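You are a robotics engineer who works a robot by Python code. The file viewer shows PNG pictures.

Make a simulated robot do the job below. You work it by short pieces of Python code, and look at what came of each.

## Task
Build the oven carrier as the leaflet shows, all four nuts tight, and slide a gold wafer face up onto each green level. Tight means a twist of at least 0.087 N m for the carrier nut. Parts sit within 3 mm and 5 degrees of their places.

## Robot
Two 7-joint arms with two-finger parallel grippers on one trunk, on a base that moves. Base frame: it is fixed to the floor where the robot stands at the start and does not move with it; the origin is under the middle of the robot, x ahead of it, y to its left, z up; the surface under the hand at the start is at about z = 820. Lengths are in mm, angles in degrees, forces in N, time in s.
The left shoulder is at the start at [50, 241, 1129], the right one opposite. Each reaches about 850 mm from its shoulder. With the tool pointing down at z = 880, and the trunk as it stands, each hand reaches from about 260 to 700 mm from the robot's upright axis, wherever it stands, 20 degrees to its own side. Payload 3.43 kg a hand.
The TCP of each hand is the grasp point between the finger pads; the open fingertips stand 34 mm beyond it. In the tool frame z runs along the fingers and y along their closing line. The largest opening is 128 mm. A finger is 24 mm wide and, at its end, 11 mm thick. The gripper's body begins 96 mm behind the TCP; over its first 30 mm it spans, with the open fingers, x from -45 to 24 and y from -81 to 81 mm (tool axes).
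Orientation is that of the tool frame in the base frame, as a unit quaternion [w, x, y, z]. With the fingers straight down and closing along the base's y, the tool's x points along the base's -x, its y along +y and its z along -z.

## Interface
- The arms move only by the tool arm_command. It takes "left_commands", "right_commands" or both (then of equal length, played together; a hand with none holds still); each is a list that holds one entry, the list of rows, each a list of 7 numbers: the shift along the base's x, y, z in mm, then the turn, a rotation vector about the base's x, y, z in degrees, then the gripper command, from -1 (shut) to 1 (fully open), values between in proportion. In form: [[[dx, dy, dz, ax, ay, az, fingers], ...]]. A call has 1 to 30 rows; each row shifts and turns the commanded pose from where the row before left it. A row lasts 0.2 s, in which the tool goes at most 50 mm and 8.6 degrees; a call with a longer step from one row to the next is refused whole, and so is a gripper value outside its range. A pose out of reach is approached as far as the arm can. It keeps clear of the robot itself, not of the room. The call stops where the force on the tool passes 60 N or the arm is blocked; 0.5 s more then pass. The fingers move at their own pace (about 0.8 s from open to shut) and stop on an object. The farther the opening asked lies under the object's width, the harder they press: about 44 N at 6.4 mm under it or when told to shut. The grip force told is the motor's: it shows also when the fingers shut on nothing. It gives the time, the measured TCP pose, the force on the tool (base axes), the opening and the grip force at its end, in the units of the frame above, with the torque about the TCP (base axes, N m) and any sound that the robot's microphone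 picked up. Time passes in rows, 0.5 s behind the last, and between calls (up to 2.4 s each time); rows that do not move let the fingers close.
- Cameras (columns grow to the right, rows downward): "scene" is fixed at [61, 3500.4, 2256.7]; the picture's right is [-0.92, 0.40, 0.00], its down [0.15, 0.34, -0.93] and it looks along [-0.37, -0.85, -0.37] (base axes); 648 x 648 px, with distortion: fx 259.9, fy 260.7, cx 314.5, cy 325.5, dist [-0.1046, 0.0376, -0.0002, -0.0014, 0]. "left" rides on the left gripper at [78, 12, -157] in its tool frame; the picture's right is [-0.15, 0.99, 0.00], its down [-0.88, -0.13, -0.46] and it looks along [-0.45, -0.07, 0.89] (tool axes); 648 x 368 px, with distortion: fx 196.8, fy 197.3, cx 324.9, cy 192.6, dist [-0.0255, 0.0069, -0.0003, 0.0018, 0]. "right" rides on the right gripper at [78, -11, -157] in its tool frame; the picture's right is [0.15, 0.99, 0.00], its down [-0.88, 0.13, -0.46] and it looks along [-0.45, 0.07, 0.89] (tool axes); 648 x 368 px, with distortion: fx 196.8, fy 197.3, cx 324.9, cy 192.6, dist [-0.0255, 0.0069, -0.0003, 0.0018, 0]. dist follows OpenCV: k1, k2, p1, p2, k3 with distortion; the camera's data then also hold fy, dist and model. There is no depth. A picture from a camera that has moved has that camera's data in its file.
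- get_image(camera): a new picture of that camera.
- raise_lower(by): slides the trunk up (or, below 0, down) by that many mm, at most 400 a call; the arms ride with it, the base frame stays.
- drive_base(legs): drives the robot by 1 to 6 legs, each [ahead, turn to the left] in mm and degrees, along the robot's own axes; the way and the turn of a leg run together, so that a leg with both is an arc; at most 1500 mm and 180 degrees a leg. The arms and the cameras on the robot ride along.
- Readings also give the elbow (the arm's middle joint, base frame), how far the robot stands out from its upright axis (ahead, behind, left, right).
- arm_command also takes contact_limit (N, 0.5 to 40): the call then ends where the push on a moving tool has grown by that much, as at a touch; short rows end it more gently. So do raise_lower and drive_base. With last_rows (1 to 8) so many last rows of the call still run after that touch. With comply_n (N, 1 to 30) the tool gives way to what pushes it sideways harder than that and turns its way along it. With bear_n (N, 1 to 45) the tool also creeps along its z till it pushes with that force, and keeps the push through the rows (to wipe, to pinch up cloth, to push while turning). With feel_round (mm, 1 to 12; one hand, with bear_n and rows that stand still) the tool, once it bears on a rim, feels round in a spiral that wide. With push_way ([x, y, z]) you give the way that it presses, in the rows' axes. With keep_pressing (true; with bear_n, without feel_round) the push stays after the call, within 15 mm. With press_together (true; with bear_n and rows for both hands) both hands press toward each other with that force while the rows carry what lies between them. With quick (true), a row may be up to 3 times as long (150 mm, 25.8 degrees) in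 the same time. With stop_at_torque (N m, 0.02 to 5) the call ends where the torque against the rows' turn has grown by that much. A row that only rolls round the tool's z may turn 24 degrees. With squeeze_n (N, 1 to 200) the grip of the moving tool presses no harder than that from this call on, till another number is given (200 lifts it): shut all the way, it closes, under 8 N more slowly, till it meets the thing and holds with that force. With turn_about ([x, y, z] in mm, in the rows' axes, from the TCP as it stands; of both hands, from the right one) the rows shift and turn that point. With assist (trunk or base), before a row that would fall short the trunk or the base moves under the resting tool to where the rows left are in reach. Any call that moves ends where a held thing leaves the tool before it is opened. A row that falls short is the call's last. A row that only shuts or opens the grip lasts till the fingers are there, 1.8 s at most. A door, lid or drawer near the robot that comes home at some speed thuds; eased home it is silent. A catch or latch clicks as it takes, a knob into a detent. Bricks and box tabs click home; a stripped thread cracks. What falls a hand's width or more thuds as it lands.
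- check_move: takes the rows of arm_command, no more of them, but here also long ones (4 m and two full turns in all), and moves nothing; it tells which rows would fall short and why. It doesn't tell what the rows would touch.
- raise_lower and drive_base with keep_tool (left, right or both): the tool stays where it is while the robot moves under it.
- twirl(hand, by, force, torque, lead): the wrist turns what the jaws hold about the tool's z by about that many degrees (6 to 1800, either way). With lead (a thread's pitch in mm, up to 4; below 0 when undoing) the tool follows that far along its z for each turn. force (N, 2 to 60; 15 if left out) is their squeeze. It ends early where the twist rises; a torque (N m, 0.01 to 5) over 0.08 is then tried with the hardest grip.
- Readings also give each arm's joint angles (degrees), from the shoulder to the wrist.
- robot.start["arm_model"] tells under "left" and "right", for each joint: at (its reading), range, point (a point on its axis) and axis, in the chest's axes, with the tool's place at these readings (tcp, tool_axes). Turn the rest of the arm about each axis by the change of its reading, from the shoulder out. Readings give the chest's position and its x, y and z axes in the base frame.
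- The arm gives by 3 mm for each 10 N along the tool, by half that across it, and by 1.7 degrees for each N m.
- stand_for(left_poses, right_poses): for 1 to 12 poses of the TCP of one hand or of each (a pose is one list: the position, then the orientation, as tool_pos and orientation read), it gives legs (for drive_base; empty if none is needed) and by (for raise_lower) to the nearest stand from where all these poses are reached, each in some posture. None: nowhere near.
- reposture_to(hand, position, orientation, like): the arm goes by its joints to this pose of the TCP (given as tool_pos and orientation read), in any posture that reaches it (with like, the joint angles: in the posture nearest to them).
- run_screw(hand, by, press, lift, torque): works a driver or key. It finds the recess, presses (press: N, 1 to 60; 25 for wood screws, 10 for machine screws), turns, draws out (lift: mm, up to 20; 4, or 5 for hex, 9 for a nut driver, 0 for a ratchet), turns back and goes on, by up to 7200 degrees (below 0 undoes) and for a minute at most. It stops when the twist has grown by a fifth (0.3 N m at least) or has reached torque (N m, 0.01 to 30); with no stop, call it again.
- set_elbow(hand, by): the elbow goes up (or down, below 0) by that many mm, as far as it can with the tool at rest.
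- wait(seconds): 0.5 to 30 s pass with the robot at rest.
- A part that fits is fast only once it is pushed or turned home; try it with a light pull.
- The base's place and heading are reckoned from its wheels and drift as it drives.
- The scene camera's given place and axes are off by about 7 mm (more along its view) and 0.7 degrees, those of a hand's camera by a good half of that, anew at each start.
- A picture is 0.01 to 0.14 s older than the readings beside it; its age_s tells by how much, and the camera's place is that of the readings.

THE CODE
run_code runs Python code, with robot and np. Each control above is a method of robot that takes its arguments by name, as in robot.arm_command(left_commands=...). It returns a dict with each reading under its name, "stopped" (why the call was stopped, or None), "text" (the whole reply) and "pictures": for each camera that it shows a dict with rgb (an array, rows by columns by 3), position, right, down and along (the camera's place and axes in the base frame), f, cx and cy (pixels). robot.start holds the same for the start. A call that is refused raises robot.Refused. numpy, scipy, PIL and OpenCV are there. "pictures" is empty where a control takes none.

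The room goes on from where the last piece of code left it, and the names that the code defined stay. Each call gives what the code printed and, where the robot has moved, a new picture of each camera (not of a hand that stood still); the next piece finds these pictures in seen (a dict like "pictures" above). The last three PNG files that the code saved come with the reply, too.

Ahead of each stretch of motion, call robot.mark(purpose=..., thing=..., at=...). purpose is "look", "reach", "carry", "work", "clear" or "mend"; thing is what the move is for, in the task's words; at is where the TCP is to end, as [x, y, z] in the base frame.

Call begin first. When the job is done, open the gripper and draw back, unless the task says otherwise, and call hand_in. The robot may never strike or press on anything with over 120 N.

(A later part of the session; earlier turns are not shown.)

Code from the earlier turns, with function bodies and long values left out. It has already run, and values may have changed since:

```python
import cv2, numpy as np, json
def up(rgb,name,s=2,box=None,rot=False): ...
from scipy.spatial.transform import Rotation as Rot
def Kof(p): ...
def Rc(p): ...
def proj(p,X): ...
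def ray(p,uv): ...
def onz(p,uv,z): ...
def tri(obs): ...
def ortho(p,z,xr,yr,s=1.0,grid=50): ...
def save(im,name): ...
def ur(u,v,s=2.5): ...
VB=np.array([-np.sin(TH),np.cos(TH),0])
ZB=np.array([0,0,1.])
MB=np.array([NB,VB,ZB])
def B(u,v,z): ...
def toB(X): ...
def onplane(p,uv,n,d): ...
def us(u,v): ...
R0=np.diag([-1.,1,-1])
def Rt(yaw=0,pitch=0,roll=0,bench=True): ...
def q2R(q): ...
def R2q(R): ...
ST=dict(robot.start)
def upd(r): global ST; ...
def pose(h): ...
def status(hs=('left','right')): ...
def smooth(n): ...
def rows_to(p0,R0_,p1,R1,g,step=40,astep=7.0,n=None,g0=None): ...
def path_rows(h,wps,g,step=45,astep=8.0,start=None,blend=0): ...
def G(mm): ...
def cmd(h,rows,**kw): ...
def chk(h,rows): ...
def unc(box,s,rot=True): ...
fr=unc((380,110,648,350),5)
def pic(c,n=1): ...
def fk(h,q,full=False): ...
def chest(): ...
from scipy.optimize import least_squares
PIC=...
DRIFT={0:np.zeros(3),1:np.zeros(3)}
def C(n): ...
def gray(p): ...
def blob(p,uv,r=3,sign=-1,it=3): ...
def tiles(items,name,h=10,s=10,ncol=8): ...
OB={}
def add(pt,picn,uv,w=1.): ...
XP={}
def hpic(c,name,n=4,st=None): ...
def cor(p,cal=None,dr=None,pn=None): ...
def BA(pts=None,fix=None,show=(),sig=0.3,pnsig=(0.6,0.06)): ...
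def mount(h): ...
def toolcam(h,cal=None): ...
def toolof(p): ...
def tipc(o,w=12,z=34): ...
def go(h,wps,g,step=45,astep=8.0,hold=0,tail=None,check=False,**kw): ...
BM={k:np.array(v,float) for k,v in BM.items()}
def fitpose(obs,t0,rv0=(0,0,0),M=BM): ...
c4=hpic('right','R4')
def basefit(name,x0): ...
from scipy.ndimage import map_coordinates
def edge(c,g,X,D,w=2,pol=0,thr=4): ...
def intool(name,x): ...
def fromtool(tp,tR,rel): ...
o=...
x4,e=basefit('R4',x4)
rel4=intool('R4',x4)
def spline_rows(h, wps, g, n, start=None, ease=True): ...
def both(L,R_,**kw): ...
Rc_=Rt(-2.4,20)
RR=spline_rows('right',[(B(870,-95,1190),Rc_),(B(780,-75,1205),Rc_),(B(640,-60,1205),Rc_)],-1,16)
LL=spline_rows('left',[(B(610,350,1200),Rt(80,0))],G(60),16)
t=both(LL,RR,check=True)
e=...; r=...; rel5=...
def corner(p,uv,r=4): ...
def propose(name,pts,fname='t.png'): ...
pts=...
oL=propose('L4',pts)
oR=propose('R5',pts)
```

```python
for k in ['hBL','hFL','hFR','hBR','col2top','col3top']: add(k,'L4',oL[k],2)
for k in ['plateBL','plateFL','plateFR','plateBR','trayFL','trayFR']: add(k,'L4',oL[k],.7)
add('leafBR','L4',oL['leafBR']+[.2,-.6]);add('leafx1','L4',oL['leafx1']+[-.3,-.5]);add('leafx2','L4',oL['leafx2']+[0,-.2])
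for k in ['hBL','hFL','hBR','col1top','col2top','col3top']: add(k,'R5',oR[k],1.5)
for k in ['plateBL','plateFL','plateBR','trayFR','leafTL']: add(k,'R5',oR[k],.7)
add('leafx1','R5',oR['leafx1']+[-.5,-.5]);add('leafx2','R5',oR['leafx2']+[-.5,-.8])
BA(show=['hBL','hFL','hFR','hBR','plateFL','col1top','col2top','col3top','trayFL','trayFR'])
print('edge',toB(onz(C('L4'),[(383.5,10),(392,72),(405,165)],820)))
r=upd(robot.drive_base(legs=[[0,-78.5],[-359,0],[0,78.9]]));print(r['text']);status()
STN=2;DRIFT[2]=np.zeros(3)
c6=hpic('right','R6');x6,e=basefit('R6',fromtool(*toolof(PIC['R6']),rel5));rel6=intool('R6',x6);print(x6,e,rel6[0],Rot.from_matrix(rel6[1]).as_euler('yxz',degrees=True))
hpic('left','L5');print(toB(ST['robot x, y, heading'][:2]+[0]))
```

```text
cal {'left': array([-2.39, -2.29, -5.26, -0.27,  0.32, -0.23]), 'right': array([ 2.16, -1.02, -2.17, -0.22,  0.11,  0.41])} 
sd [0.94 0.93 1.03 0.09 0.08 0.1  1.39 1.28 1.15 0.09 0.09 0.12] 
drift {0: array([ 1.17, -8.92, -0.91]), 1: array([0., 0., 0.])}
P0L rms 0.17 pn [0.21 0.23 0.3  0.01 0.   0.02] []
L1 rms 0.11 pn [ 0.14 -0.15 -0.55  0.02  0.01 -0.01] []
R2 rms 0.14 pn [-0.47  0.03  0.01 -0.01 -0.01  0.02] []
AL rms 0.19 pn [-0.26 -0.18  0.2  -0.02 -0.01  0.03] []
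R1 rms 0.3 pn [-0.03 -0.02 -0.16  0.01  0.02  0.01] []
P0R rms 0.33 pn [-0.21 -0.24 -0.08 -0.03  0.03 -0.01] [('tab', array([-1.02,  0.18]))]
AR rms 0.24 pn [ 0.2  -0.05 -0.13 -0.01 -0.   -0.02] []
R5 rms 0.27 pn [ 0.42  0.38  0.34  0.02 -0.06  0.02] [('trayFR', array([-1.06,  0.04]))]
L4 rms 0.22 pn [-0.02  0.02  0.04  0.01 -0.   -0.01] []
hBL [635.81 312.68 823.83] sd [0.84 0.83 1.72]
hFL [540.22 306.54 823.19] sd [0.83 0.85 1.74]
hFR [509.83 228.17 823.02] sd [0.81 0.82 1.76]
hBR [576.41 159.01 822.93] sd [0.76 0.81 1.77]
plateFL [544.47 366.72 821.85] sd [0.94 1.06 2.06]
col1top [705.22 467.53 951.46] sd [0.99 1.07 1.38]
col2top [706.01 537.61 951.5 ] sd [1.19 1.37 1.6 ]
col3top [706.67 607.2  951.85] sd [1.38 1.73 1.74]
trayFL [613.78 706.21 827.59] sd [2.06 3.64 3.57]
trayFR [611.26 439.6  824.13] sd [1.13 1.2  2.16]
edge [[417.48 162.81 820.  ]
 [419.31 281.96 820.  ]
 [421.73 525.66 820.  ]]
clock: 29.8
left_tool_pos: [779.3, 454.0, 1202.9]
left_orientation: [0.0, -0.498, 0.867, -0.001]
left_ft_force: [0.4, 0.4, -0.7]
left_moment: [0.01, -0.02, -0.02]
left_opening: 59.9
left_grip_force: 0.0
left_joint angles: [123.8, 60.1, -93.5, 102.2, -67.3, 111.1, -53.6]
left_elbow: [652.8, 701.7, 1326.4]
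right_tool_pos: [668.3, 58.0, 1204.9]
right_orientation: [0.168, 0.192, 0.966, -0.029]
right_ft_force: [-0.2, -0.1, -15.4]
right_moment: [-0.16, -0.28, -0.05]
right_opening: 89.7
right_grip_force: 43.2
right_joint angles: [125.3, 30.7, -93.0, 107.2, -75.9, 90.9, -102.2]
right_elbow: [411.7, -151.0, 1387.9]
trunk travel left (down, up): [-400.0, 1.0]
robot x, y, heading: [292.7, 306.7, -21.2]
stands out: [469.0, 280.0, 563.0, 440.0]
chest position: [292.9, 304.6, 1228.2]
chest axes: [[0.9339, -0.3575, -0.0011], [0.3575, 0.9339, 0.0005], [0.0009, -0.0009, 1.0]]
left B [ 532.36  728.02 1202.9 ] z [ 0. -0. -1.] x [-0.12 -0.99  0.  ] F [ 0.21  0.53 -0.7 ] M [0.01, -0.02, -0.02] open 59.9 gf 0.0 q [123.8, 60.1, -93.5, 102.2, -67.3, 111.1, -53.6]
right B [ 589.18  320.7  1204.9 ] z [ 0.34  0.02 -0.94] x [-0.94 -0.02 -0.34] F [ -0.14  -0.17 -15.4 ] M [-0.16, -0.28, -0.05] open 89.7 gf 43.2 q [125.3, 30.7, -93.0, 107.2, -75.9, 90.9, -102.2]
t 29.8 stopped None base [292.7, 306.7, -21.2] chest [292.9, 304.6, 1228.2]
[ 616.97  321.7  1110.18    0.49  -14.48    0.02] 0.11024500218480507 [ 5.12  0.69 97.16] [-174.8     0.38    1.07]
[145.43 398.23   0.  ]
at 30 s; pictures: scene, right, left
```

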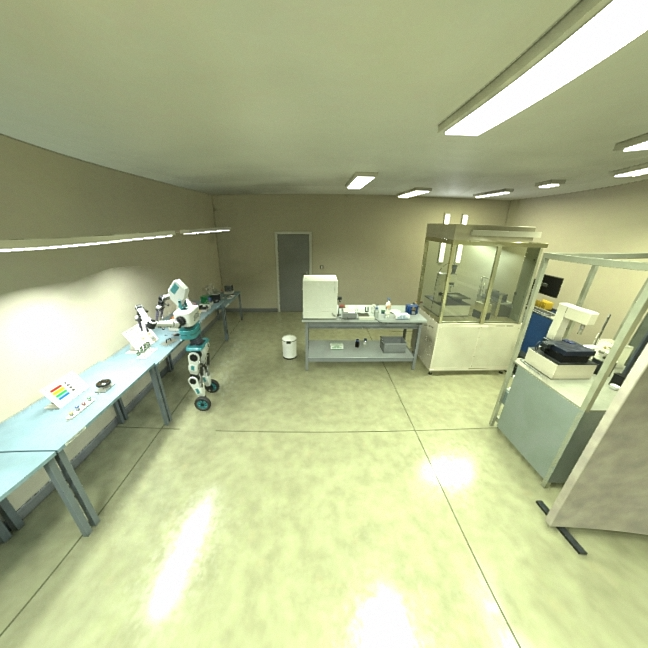

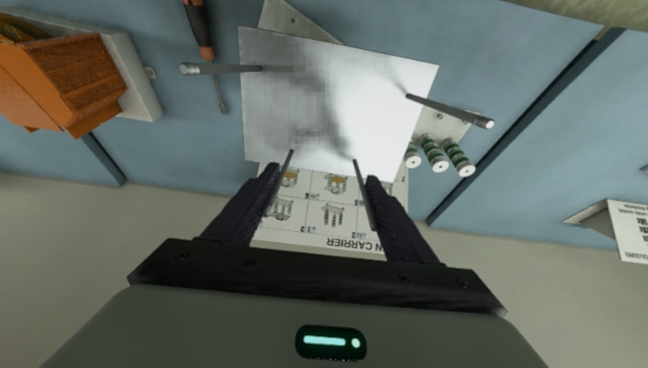

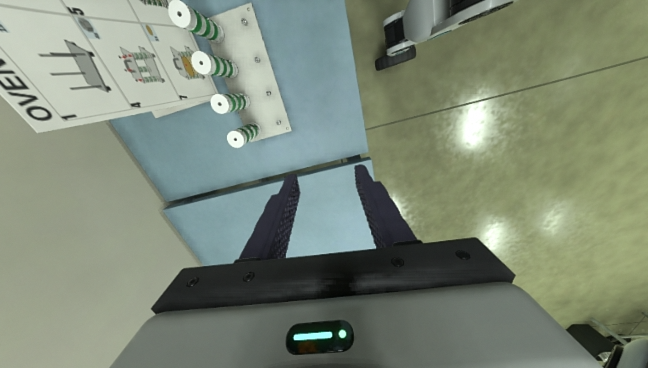

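```python
CC=B(600,300,0)
def dT(d):
    Z=Rot.from_euler('z',d[2],degrees=True).as_matrix();return Z,CC-Z@CC+np.array([d[0],d[1],0])
def rebase(new):
    Z,t=dT(DRIFT[new])
    for k in XP: XP[k]=Z.T@(XP[k]-t)
    a=DRIFT[new][2]
    for s in DRIFT:
        Zs,ts=dT(DRIFT[s]);Zn=Z.T@Zs;tn=Z.T@(ts-t);dd=tn-(CC-Zn@CC);DRIFT[s]=np.array([dd[0],dd[1],DRIFT[s][2]-a])
    DRIFT[new]=np.zeros(3)
def drift_fit(obs,st):
    S=least_squares(lambda d:np.concatenate([proj(cor(PIC[n],dr=d),XP[k])-np.array(uv) for n,k,uv in obs]),np.zeros(3),loss='soft_l1');DRIFT[st]=S.x;print('drift',S.x,S.fun)
p=PIC['L5']
o=[('L5','col1top',blob(p,(182,14),4)),('L5','col2top',blob(p,(203,63),3)),('L5','col3top',blob(p,(221,103),3)),('L5','trayFL',corner(p,np.array([291,131.]),3)),('L5','trayFR',corner(p,np.array([251,3.]),2)),('L5','leafTL',corner(p,np.array([37,133.]),3)),('R6','tab',(150,73))]
drift_fit(o,2);rebase(2)
for n,k,uv in o[:4]: add(k,n,uv,2 if 'col' in k else .7)
add('leafTL','L5',o[5][2],.7)
add('col4top','L5',blob(p,(236,138),3),2);add('col4top','R6',blob(PIC['R6'],(467,171),2),1.5);add('col4top','AR',blob(PIC['AR'],fr(145,510),2),1)
oR=propose('R6',['col2top','col3top','hFR','tab','trayFL','leafx1','leafx2'])
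tiles([(k,PIC[n],uv) for n,k,uv in o]+[('R'+k,PIC['R6'],v) for k,v in oR.items()]+[('4'+n,PIC[n],v[0]) for n,v in OB['col4top'].items()],'t.png')
def orthoB(p,z,ur_,vr,s=1.0,grid=50):
    U,V=np.meshgrid(np.arange(ur_[1],ur_[0],-1/s),np.arange(vr[1],vr[0],-1/s),indexing='ij')
    uv=np.nan_to_num(proj(p,np.stack([U,V,np.full_like(U,z)],-1)@MB),nan=-10).astype(np.float32)
    im=cv2.remap(np.asarray(p['rgb']).astype(np.uint8),uv[...,0],uv[...,1],cv2.INTER_CUBIC)
    if grid:
        for x in np.arange(np.ceil(ur_[0]/grid)*grid,ur_[1],grid):
            r=int(round((ur_[1]-x)*s)); cv2.putText(im,str(int(x)),(0,r),0,0.45,(255,255,0),1)
            for y in np.arange(np.ceil(vr[0]/grid)*grid,vr[1],grid): cv2.drawMarker(im,(int(round((vr[1]-y)*s)),r),(255,0,0),0,5)
        for y in np.arange(np.ceil(vr[0]/grid)*grid,vr[1],grid): cv2.putText(im,str(int(y)),(int(round((vr[1]-y)*s)),12),0,0.45,(255,255,0),1)
    return im
save(np.vstack([orthoB(C('L5'),820,(380,780),(100,860),1.6),orthoB(C('L4'),820,(380,780),(100,860),1.6)]),'l.png')
for k in('plateFL','plateBL','trayFL','trayFR','col1top','col3top'):print(k,toB(XP[k]))
```

```text
drift [-12.44  -1.17  -0.36] [ 0.07 -0.1   0.35  0.08  0.38  0.03  0.39  0.03  0.36  0.42 -0.86 -0.28  0.11  0.56]
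plateFL [554.94 372.49 821.85]
plateBL [668.83 328.29 821.67]
trayFL [622.1  712.41 827.59]
trayFR [621.27 445.79 824.13]
col1top [715.05 474.32 951.46]
col3top [715.62 613.99 951.85]
at 30 s; pictures: t.png, l.png
```

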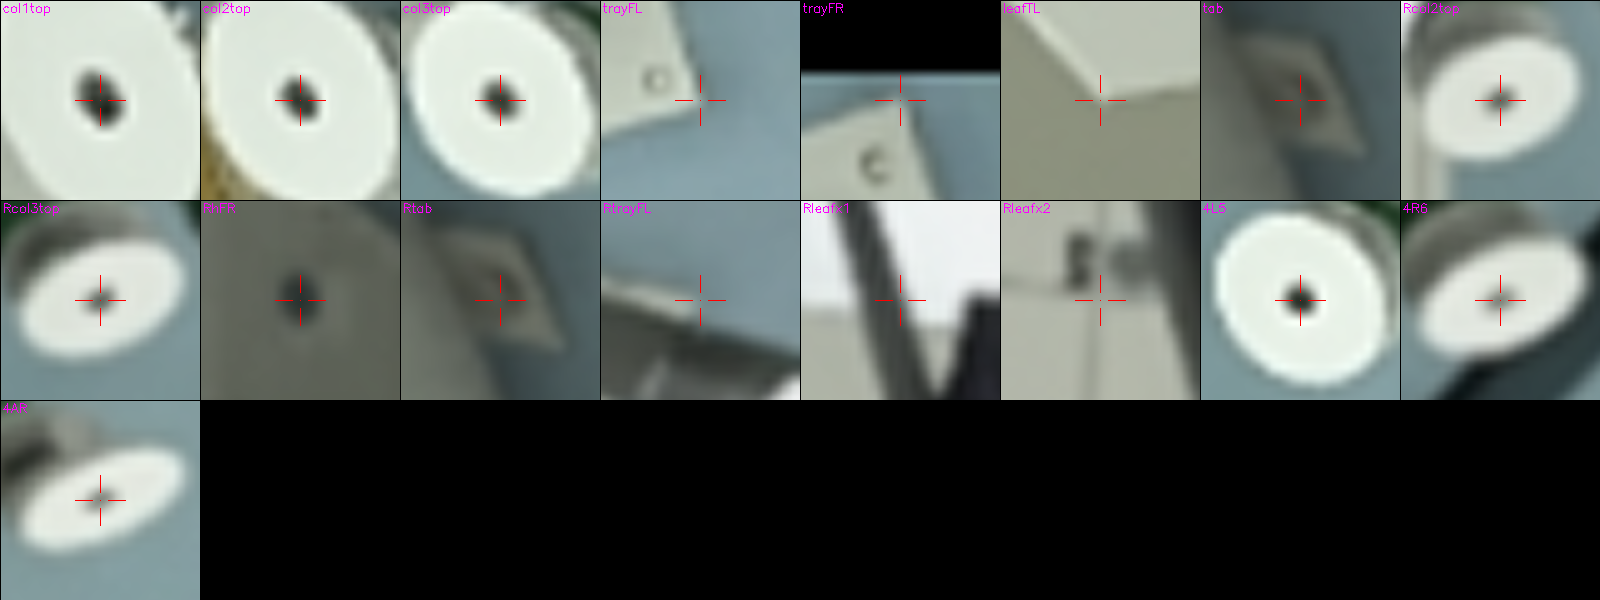

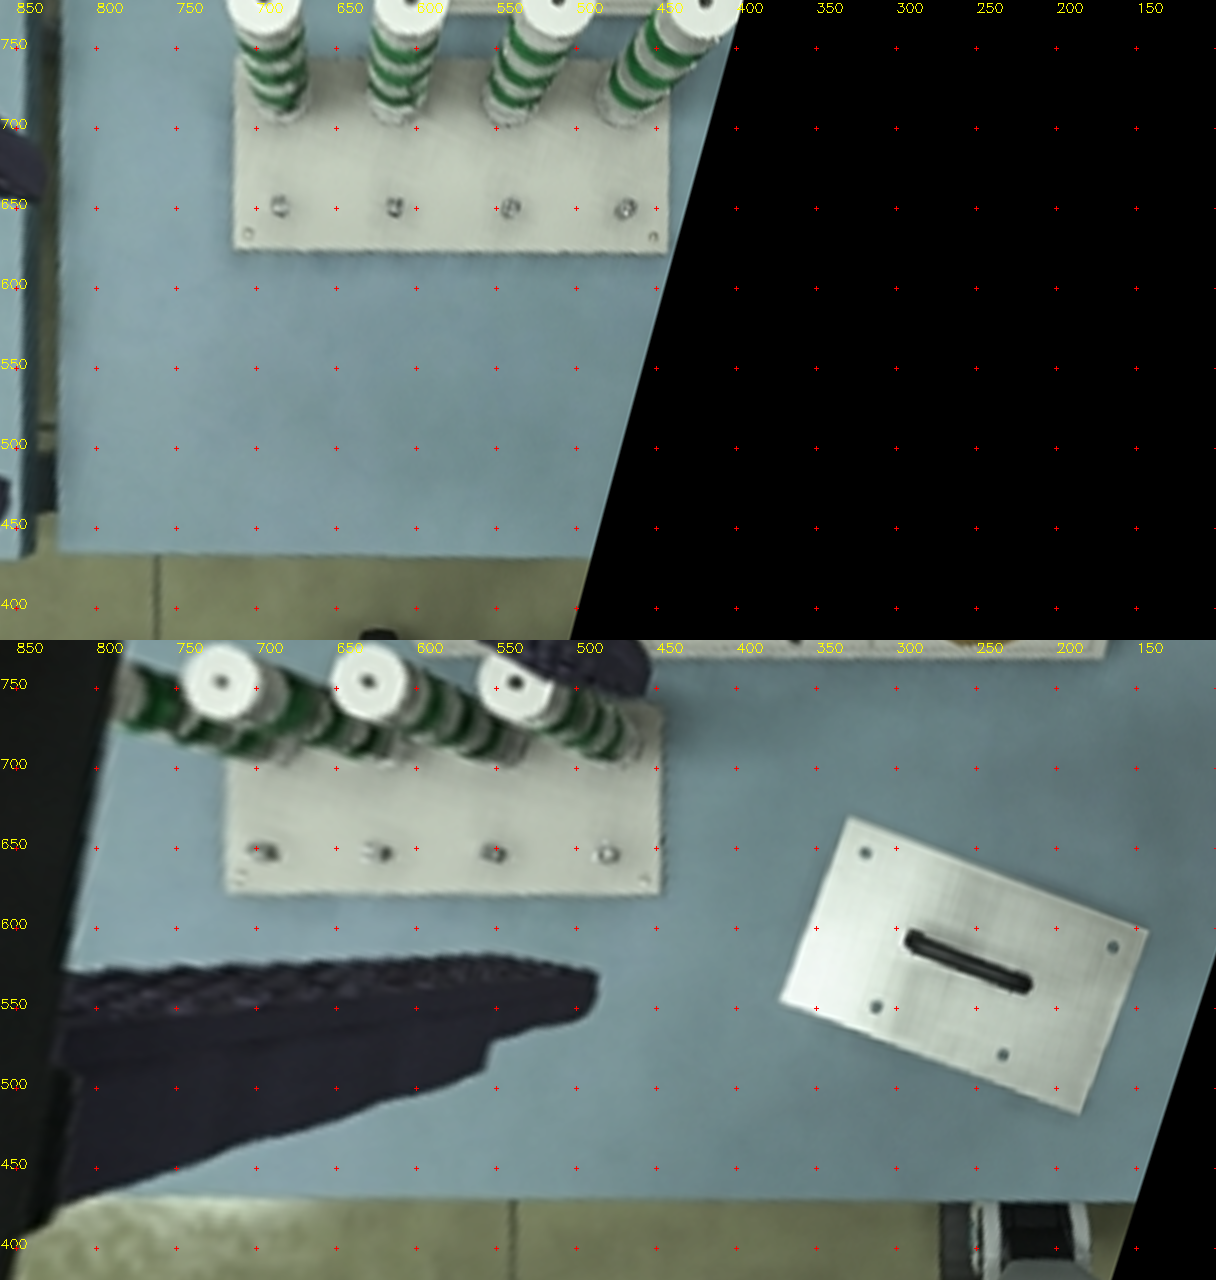

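```python
for k in ['col2top','col3top','hFR']: add(k,'R6',oR[k],1.5)
add('leafx2','R6',oR['leafx2']+[-.3,-.8]);add('tab','R6',(150.3,73),.5)
relB=(np.array([5.6,0,96.8]),Rot.from_euler('yxz',[-174.75,0,1.07],degrees=True).as_matrix())
def tool_for_base(piv,tilt,yaw=0.):
    R=MB.T@Rot.from_euler('yz',[tilt,yaw],degrees=True).as_matrix();t=piv-R@np.array([-116,0,-26.5])
    tR=R@relB[1].T;return t-tR@relB[0],tR
PIV=B(450.5,510,820)
tp1,tR1=tool_for_base(PIV+[0,0,18],-14.5);tp2,tR2=tool_for_base(PIV,0)
print(toB(tp1),toB(tp2),toB(tR2[:,2]))
RR=spline_rows('right',[(B(560,440,1090),tR1),(tp1+[0,0,35],tR1),(tp1,tR1)],-1,17)
c4p=XP['col3top']+(XP['col3top']-XP['col1top'])/2
Lpre=B(*toB(c4p)[:2],1030)
LL=spline_rows('left',[(B(660,700,1120),Rt(140,0)),(Lpre,Rt(180,0))],G(56),17)
t=both(LL,RR,check=True);print(len(LL),len(RR),t)
if 'every row' in t:
    robot.mark(purpose='carry',thing='carrier base',at=list(map(float,tp2)))
    r=both(LL,RR);status()
    c7=hpic('right','R7');x7,e=basefit('R7',fromtool(*toolof(PIC['R7']),rel6));rel7=intool('R7',x7);print(x7,e,rel7[0],Rot.from_matrix(rel7[1]).as_euler('yxz',degrees=True))
    hpic('left','L6');up(PIC['L6']['rgb'],'l.png',4,box=(60,0,480,270))
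```

```text
[528.73 510.1  985.7 ] [563.22 510.1  943.41] [ 0.09  0.   -1.  ]
17 17 every row is in reach
left B [ 715.69  684.58 1029.2 ] z [-0.  0. -1.] x [ 1.  0. -0.] F [ 0.38 -0.38 -0.6 ] M [0.0, 0.02, -0.01] open 55.8 gf 0.2 q [102.7, 33.5, -106.3, 66.0, -76.7, 86.1, 27.8]
right B [529.11 509.66 985.8 ] z [ 0.34  0.01 -0.94] x [-0.94 -0.02 -0.34] F [  0.66   0.73 -15.5 ] M [-0.12, -0.31, -0.02] open 89.7 gf 43.8 q [107.1, -7.5, -107.4, 99.2, -95.4, 74.2, -70.7]
t 34.3 stopped None base [292.7, 306.7, -21.2] chest [293.2, 304.7, 1229.1]
[556.8  510.72 891.11  -1.26 -14.18   0.05] 0.08170667404806306 [ 5.4   1.72 97.  ] [-174.56    1.55    0.82]
at 34 s; pictures: scene, right, left, l.png
```

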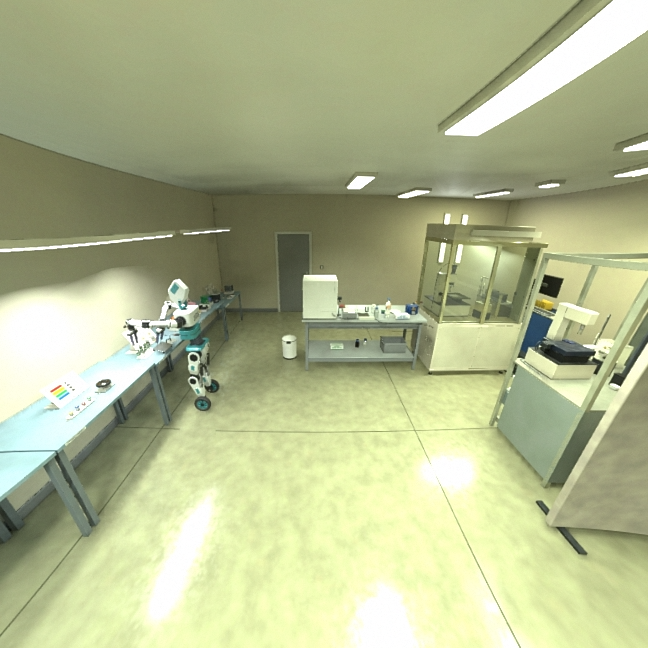

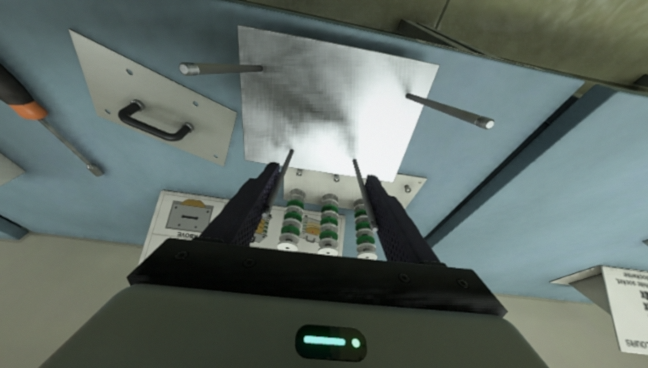

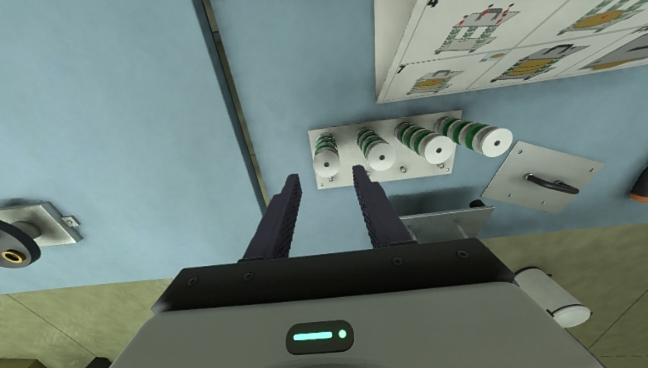

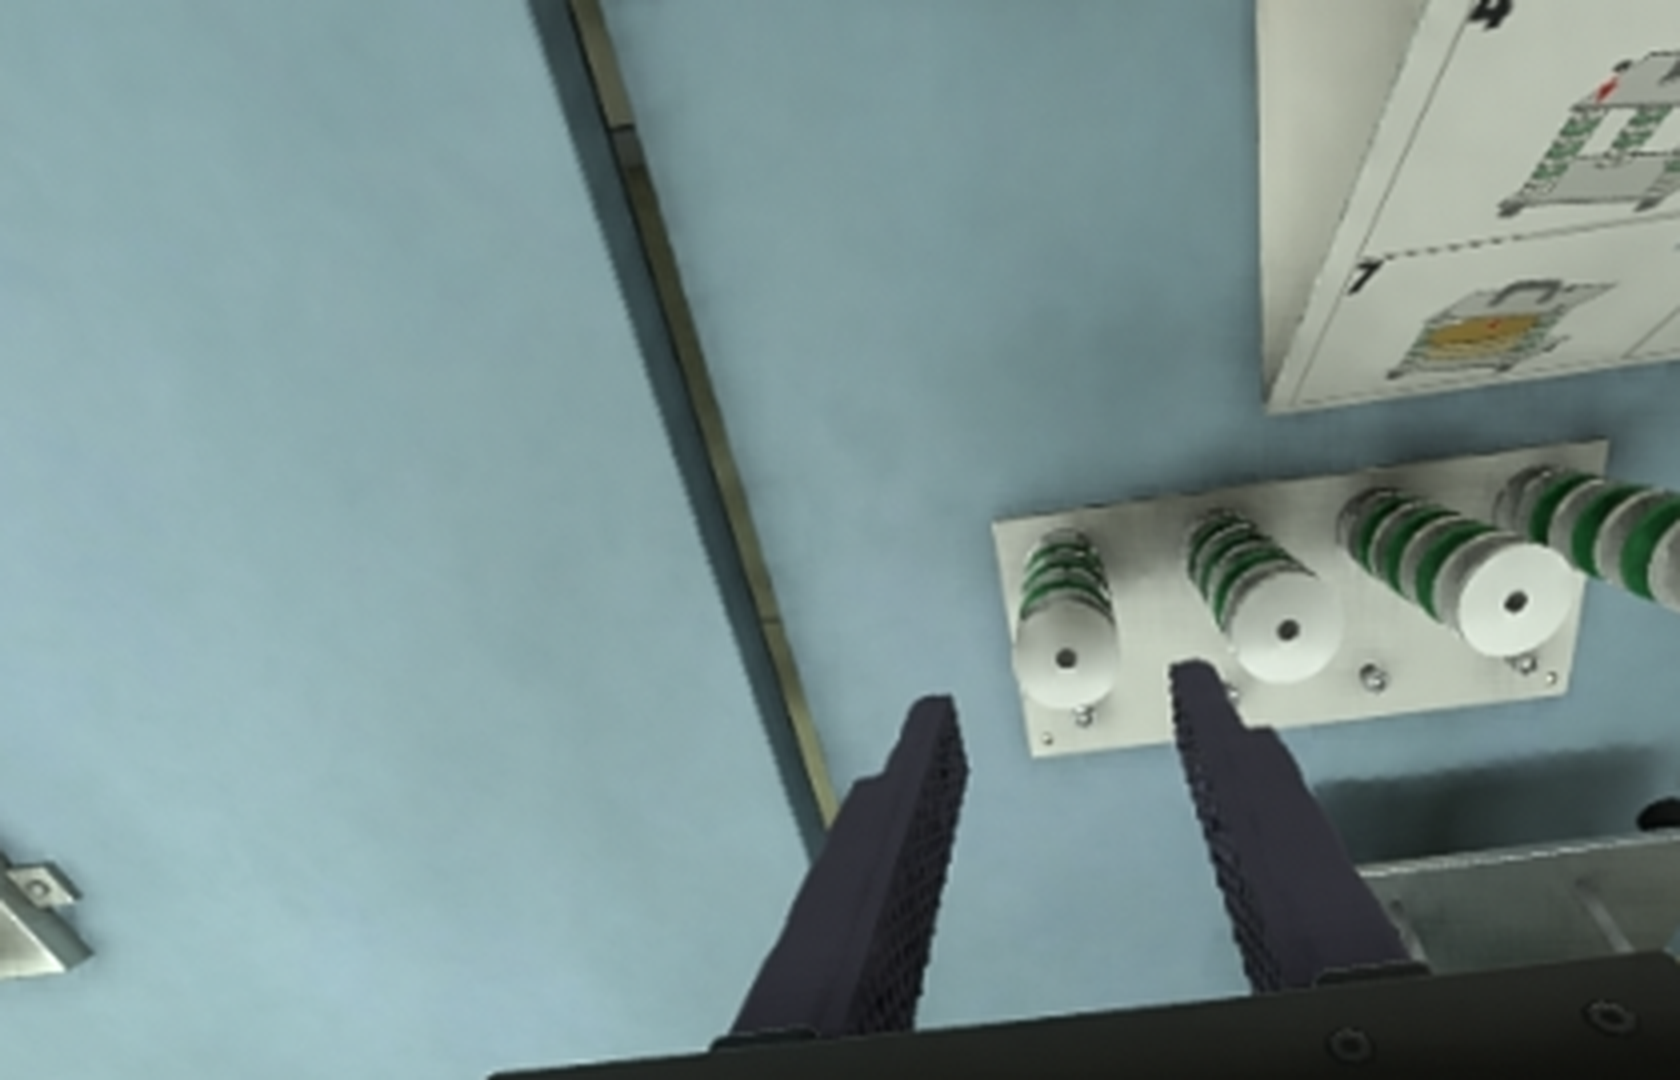

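```python
r=cmd('right',[[0,0,-4,0,0,0,-1]]*3+[[0,0,-2.5,0,0,0,-1]]*6,contact_limit=4);status(['right']);print(r['text'][:300])
p,R=pose('right')
if r['stopped']:
    xb=fromtool(p,R,relB);Rb=MB.T@Rot.from_rotvec(xb[3:],degrees=True).as_matrix();piv=B(*xb[:3])+Rb@np.array([-114,0,-26.5]);print(xb,toB(piv))
    a=-xb[4]
    rows=[[0,0,0,*map(float,VB*a*k),-1] for k in np.diff(smooth(7))]+[[0,0,0,0,0,0,-1]]*2
    r=cmd('right',rows,turn_about=list(map(float,piv-p)));status(['right']);print(ST['right_mean force'])
    c8=hpic('right','R8');x8,e=basefit('R8',fromtool(*toolof(PIC['R8']),rel7));print(x8,e)
```

```text
STOPPED stopped in row 8 (right hand): the force on the tool changed by as much as was asked; the commanded pose now lies on the row's line, as far along as the tool got
right B [528.71 508.83 968.4 ] z [ 0.34 -0.   -0.94] x [-0.94 -0.02 -0.34] F [ -0.13   0.05 -15.3 ] M [-0.07, -0.33, 0.01] open 89.7 gf 43.1 q [105.4, -8.3, -109.3, 98.8, -97.1, 73.2, -69.7]
t 36.3 stopped stopped in row 8 (right hand): the force on the tool changed by as much as was asked; the commanded pose now lies on the row's line, as far along as the tool got base [292.7, 306.7, -21.2] chest [293.1, 304.7, 1229.0]
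clock: 36.3
left_tool_pos: [929.8, 340.9, 1029.1]
left_orientation: [-0.001, 0.979, -0.204, -0.002]
left_ft_force: [0.3, 0.2, -0.3]
left_moment: [0.01, 0.03, -0.03]
left_opening: 55.8
left_grip_force: 0.0
left_joint angles: [102.6, 33.5, -106.3, 66.1, -76.7, 86.1, 27.8]
left_elbow: [729.2, 564.5, 12
[556.11 508.43 875.39  -0.16 -14.48  -0.07] [452.35 508.46 821.24]
right B [562.84 508.13 945.1 ] z [ 0.09  0.   -1.  ] x [-1.   -0.02 -0.09] F [  0.34   0.48 -12.6 ] M [-0.27, -0.27, -0.02] open 89.7 gf 43.5 q [97.1, -5.5, -106.9, 81.6, -85.2, 73.6, -92.3]
t 38.5 stopped None base [292.7, 306.7, -21.2] chest [292.9, 304.6, 1229.1]
[0.18, -1.09, -11.62]
[569.43 506.36 847.5    2.39  -1.77  -0.25] 0.06109426574718905
at 39 s; pictures: scene, right
```

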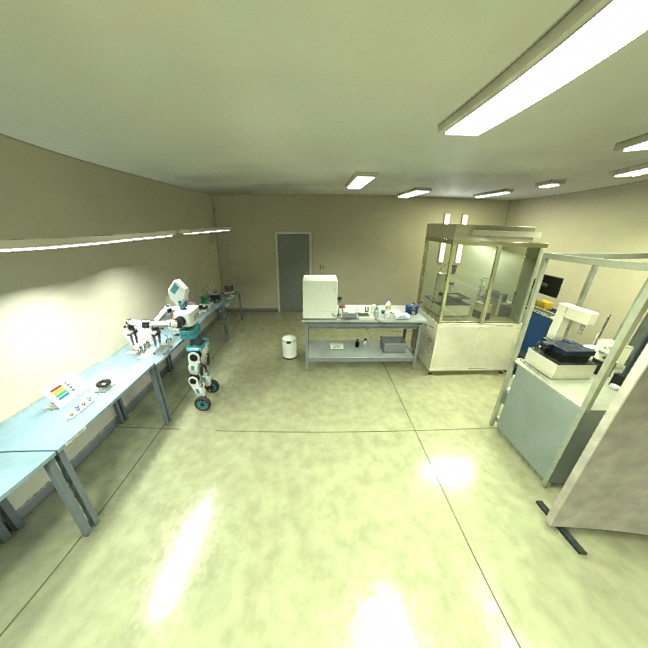

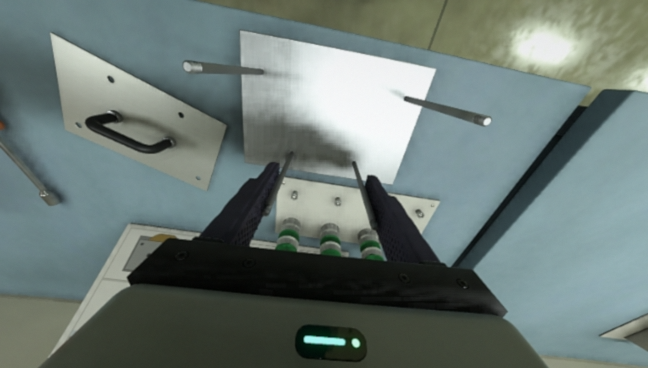

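```python
d=B(0.7,0,-1.6)
r=cmd('right',[[*map(float,d),0,0,0,-1]]*7,contact_limit=9);status(['right'])
r=upd(robot.wait(seconds=0.5));print(ST['right_mean force']);status(['right'])
```

```text
STOPPED stopped in row 3 (right hand): the force on the tool changed by as much as was asked; the commanded pose now lies on the row's line, as far along as the tool got
right B [564.2  510.03 945.6 ] z [ 0.08  0.   -1.  ] x [-1.   -0.02 -0.08] F [  0.73  -1.43 -10.6 ] M [0.27, -0.21, 0.13] open 89.7 gf 43.6 q [97.0, -5.5, -106.8, 81.4, -85.1, 73.7, -92.6]
t 39.7 stopped stopped in row 3 (right hand): the force on the tool changed by as much as was asked; the commanded pose now lies on the row's line, as far along as the tool got base [292.7, 306.7, -21.2] chest [293.1, 304.7, 1229.0]
[0.95, -1.12, -10.68]
right B [562.38 508.69 947.5 ] z [ 0.09  0.   -1.  ] x [-1.   -0.02 -0.09] F [  1.16   0.84 -12.8 ] M [-0.19, -0.6, 0.0] open 89.7 gf 43.7 q [97.2, -5.5, -106.9, 81.9, -85.4, 73.6, -92.1]
t 40.2 stopped None base [292.7, 306.7, -21.2] chest [293.0, 304.7, 1229.1]
at 40 s; pictures: scene
```

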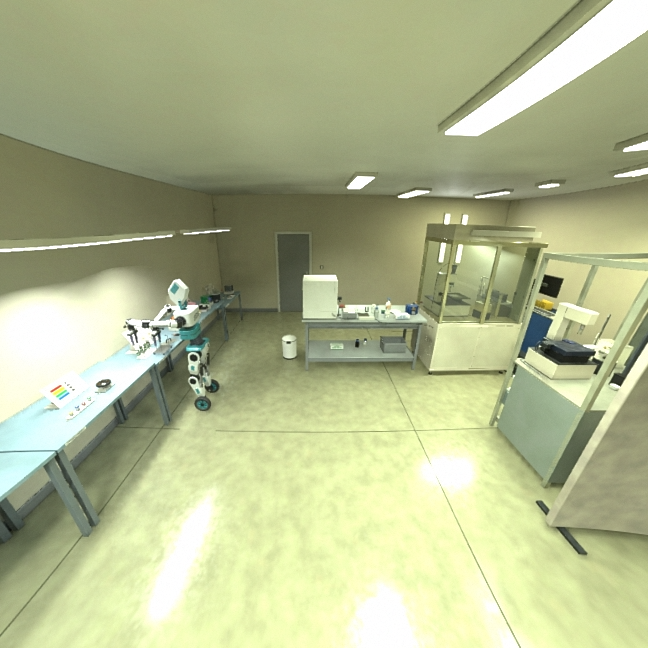

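```python
d=B(0.4,0,-1.4)
r=cmd('right',[[*map(float,d),0,0,0,-1]]*3+[[0,0,0,0,0,0,-1]]*3);status(['right']);print(ST['right_mean force'])
c8=hpic('right','R9');x8,e=basefit('R9',x8);print(x8,e)
```

```text
right B [565.39 508.81 944.8 ] z [ 0.08 -0.   -1.  ] x [-1.   -0.02 -0.08] F [ 3.97 -2.85 -4.1 ] M [0.86, 0.05, 0.23] open 89.7 gf 43.5 q [96.7, -5.6, -106.9, 80.8, -85.1, 73.7, -93.2]
t 41.5 stopped None base [292.7, 306.7, -21.2] chest [292.9, 304.5, 1229.1]
[2.47, -2.23, -4.98]
[570.93 506.34 846.13   2.6   -0.79  -0.09] 0.05357646400025472
at 42 s; pictures: scene
```

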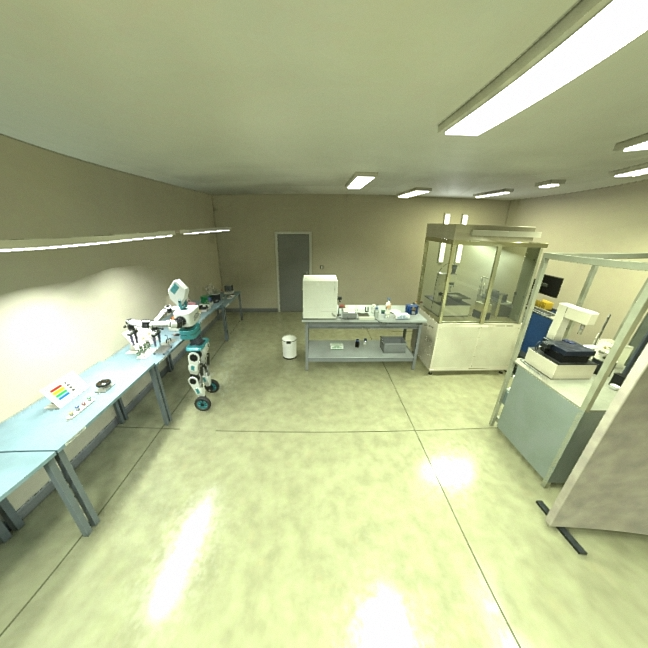

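```python
Robs=MB.T@Rot.from_euler('x',23,degrees=True).as_matrix()@R0
obsP=B(430,185,1090)-Robs@mount('right')[0];print(toB(obsP),toB(Robs[:,2]))
robot.mark(purpose='clear',thing='carrier base',at=list(map(float,obsP)))
r=cmd('right',[[0,0,-.7,0,0,0,G(88)],[0,0,0,0,0,0,G(112)],[0,0,0,0,0,0,G(112)]]);status(['right'])
p,R=pose('right')
RR=spline_rows('right',[(p+B(-4,0,60),R,G(112)),(p+B(-10,-15,105),R,G(112)),(B(525,340,1045),Rt(0,0),G(40)),(obsP,Robs,G(2))],0,None)
t=chk('right',RR);print(len(RR),t)
if 'every row' in t and ST['right_opening']>100:
    r=cmd('right',RR);status()
    hpic('right','O1',6);hpic('left','L7',6)
    up(PIC['O1']['rgb'],'r.png',5,box=(350,30,648,280),rot=True)
```

```text
[508.   256.93 949.97] [-0.    0.39 -0.92]
right B [565.67 509.91 938.5 ] z [ 0.09  0.   -1.  ] x [-1.   -0.02 -0.09] F [-0.64  0.7  -0.1 ] M [-0.01, -0.03, 0.0] open 111.7 gf 0.1 q [96.3, -5.8, -107.6, 81.0, -86.1, 72.9, -92.3]
t 44.0 stopped None base [292.7, 306.7, -21.2] chest [292.1, 305.8, 1228.4]
12 every row is in reach
left B [ 715.39  684.01 1030.7 ] z [-0.  0. -1.] x [ 1.  0. -0.] F [-0.19 -0.3  -0.6 ] M [0.02, -0.01, -0.01] open 55.8 gf 0.0 q [102.5, 33.5, -106.4, 66.1, -76.7, 85.9, 27.8]
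right B [505.19 256.94 949.5 ] z [ 0.01  0.39 -0.92] x [-1.  0. -0.] F [-1.1   0.28  0.5 ] M [-0.02, 0.03, -0.03] open 0.0 gf 34.2 q [91.1, 62.8, -105.0, 127.9, -88.9, 57.5, -114.9]
t 46.7 stopped None base [292.7, 306.7, -21.2] chest [291.6, 305.4, 1230.8]
at 47 s; pictures: scene, right, r.png
```

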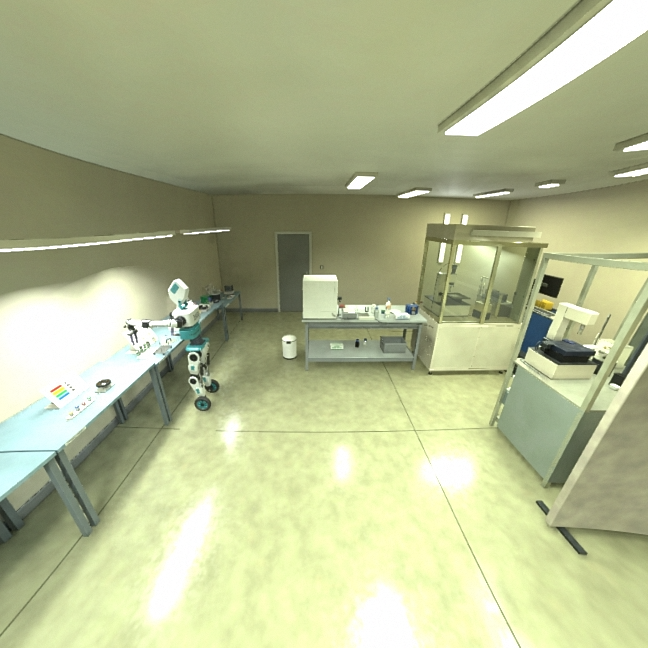

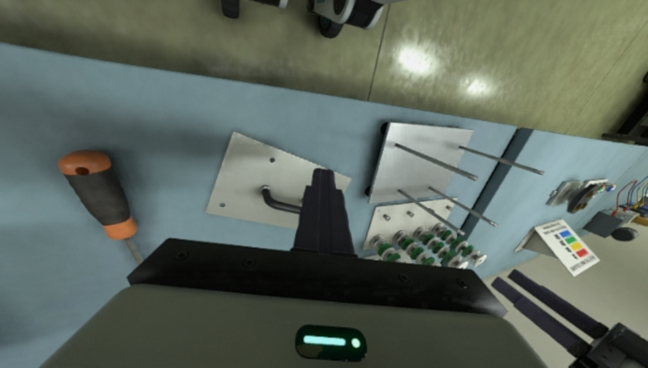

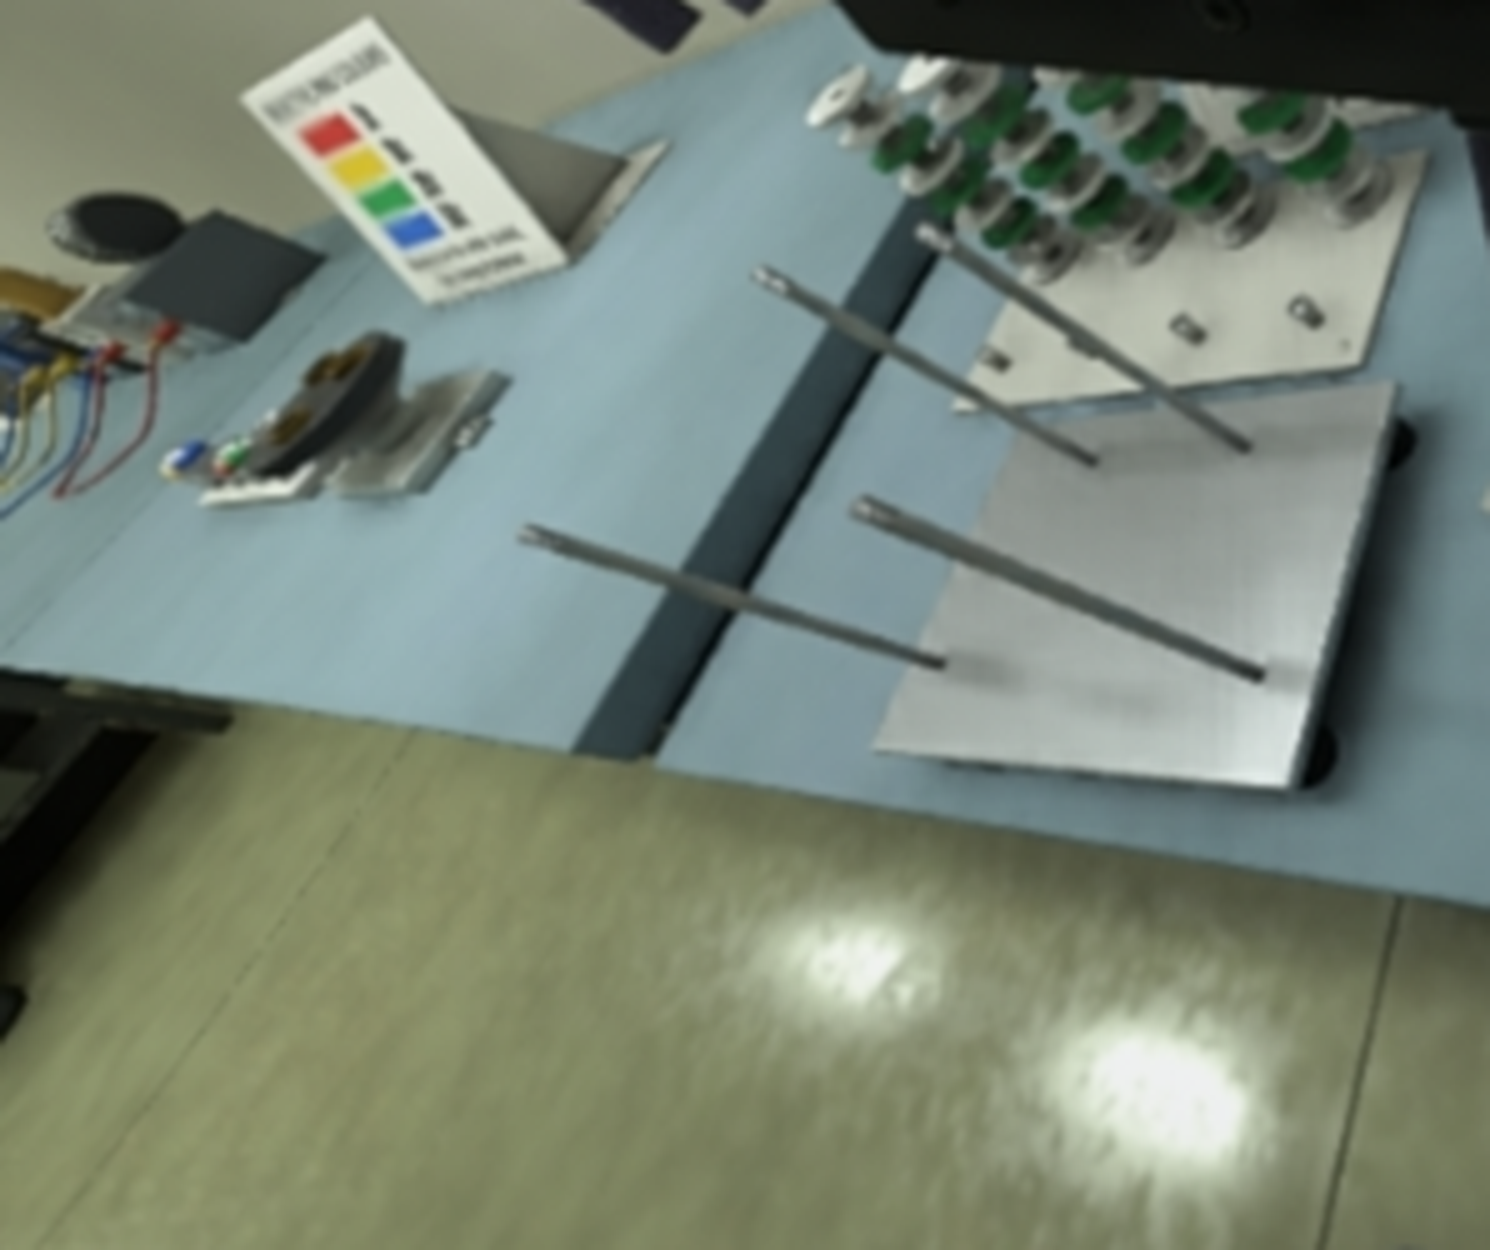

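```python
pts=['hBL','hFL','hFR','hBR','plateBL','plateFL','plateFR','plateBR','col1top','col2top','col3top','col4top','trayFL','trayFR','trayBR','leafx1']
XP['col4top']=c4p
PR={n:propose(n,pts) for n in('L6','R9','O1')}
tiles([(n+k,PIC[n],v) for n in PR for k,v in PR[n].items()],'t.png',h=8,s=10,ncol=10)
up(PIC['R7']['rgb'],'r.png',10,box=(270,165,410,265),rot=True)
def sideview(c,X,zr,w=30,s=6):
    d=X[:2]-c['position'][:2];d/=np.linalg.norm(d);e=np.array([d[1],-d[0],0])
    Z,S=np.meshgrid(np.arange(zr[1],zr[0],-1/s),np.arange(-w,w,1/s),indexing='ij')
    W=np.array([X[0],X[1],0])+S[...,None]*e+Z[...,None]*ZB
    uv=np.nan_to_num(proj(c,W),nan=-10).astype(np.float32)
    im=cv2.remap(c['rgb'].astype(np.uint8),uv[...,0],uv[...,1],cv2.INTER_CUBIC)
    for z in np.arange(np.ceil(zr[0]/10)*10,zr[1],10):
        r=int((zr[1]-z)*s);cv2.line(im,(0,r),(8,r),(255,0,0));cv2.putText(im,str(int(z)),(10,r+4),0,.4,(255,255,0));im[r,int(w*s)]=(255,0,0);im[r,int(w*s)-1]=(255,0,0)
    return im
save(np.hstack([sideview(C('R7'),XP[f'col{i}top'],(805,970),28,5) for i in(1,2,3)]+[sideview(C('O1'),XP['col4top'],(805,970),28,5),sideview(C('L6'),XP['col1top'],(805,970),28,5),sideview(C('AL'),XP['col1top'],(805,970),28,5)]),'l.png')
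```

```text
at 47 s; pictures: t.png, r.png, l.png
```

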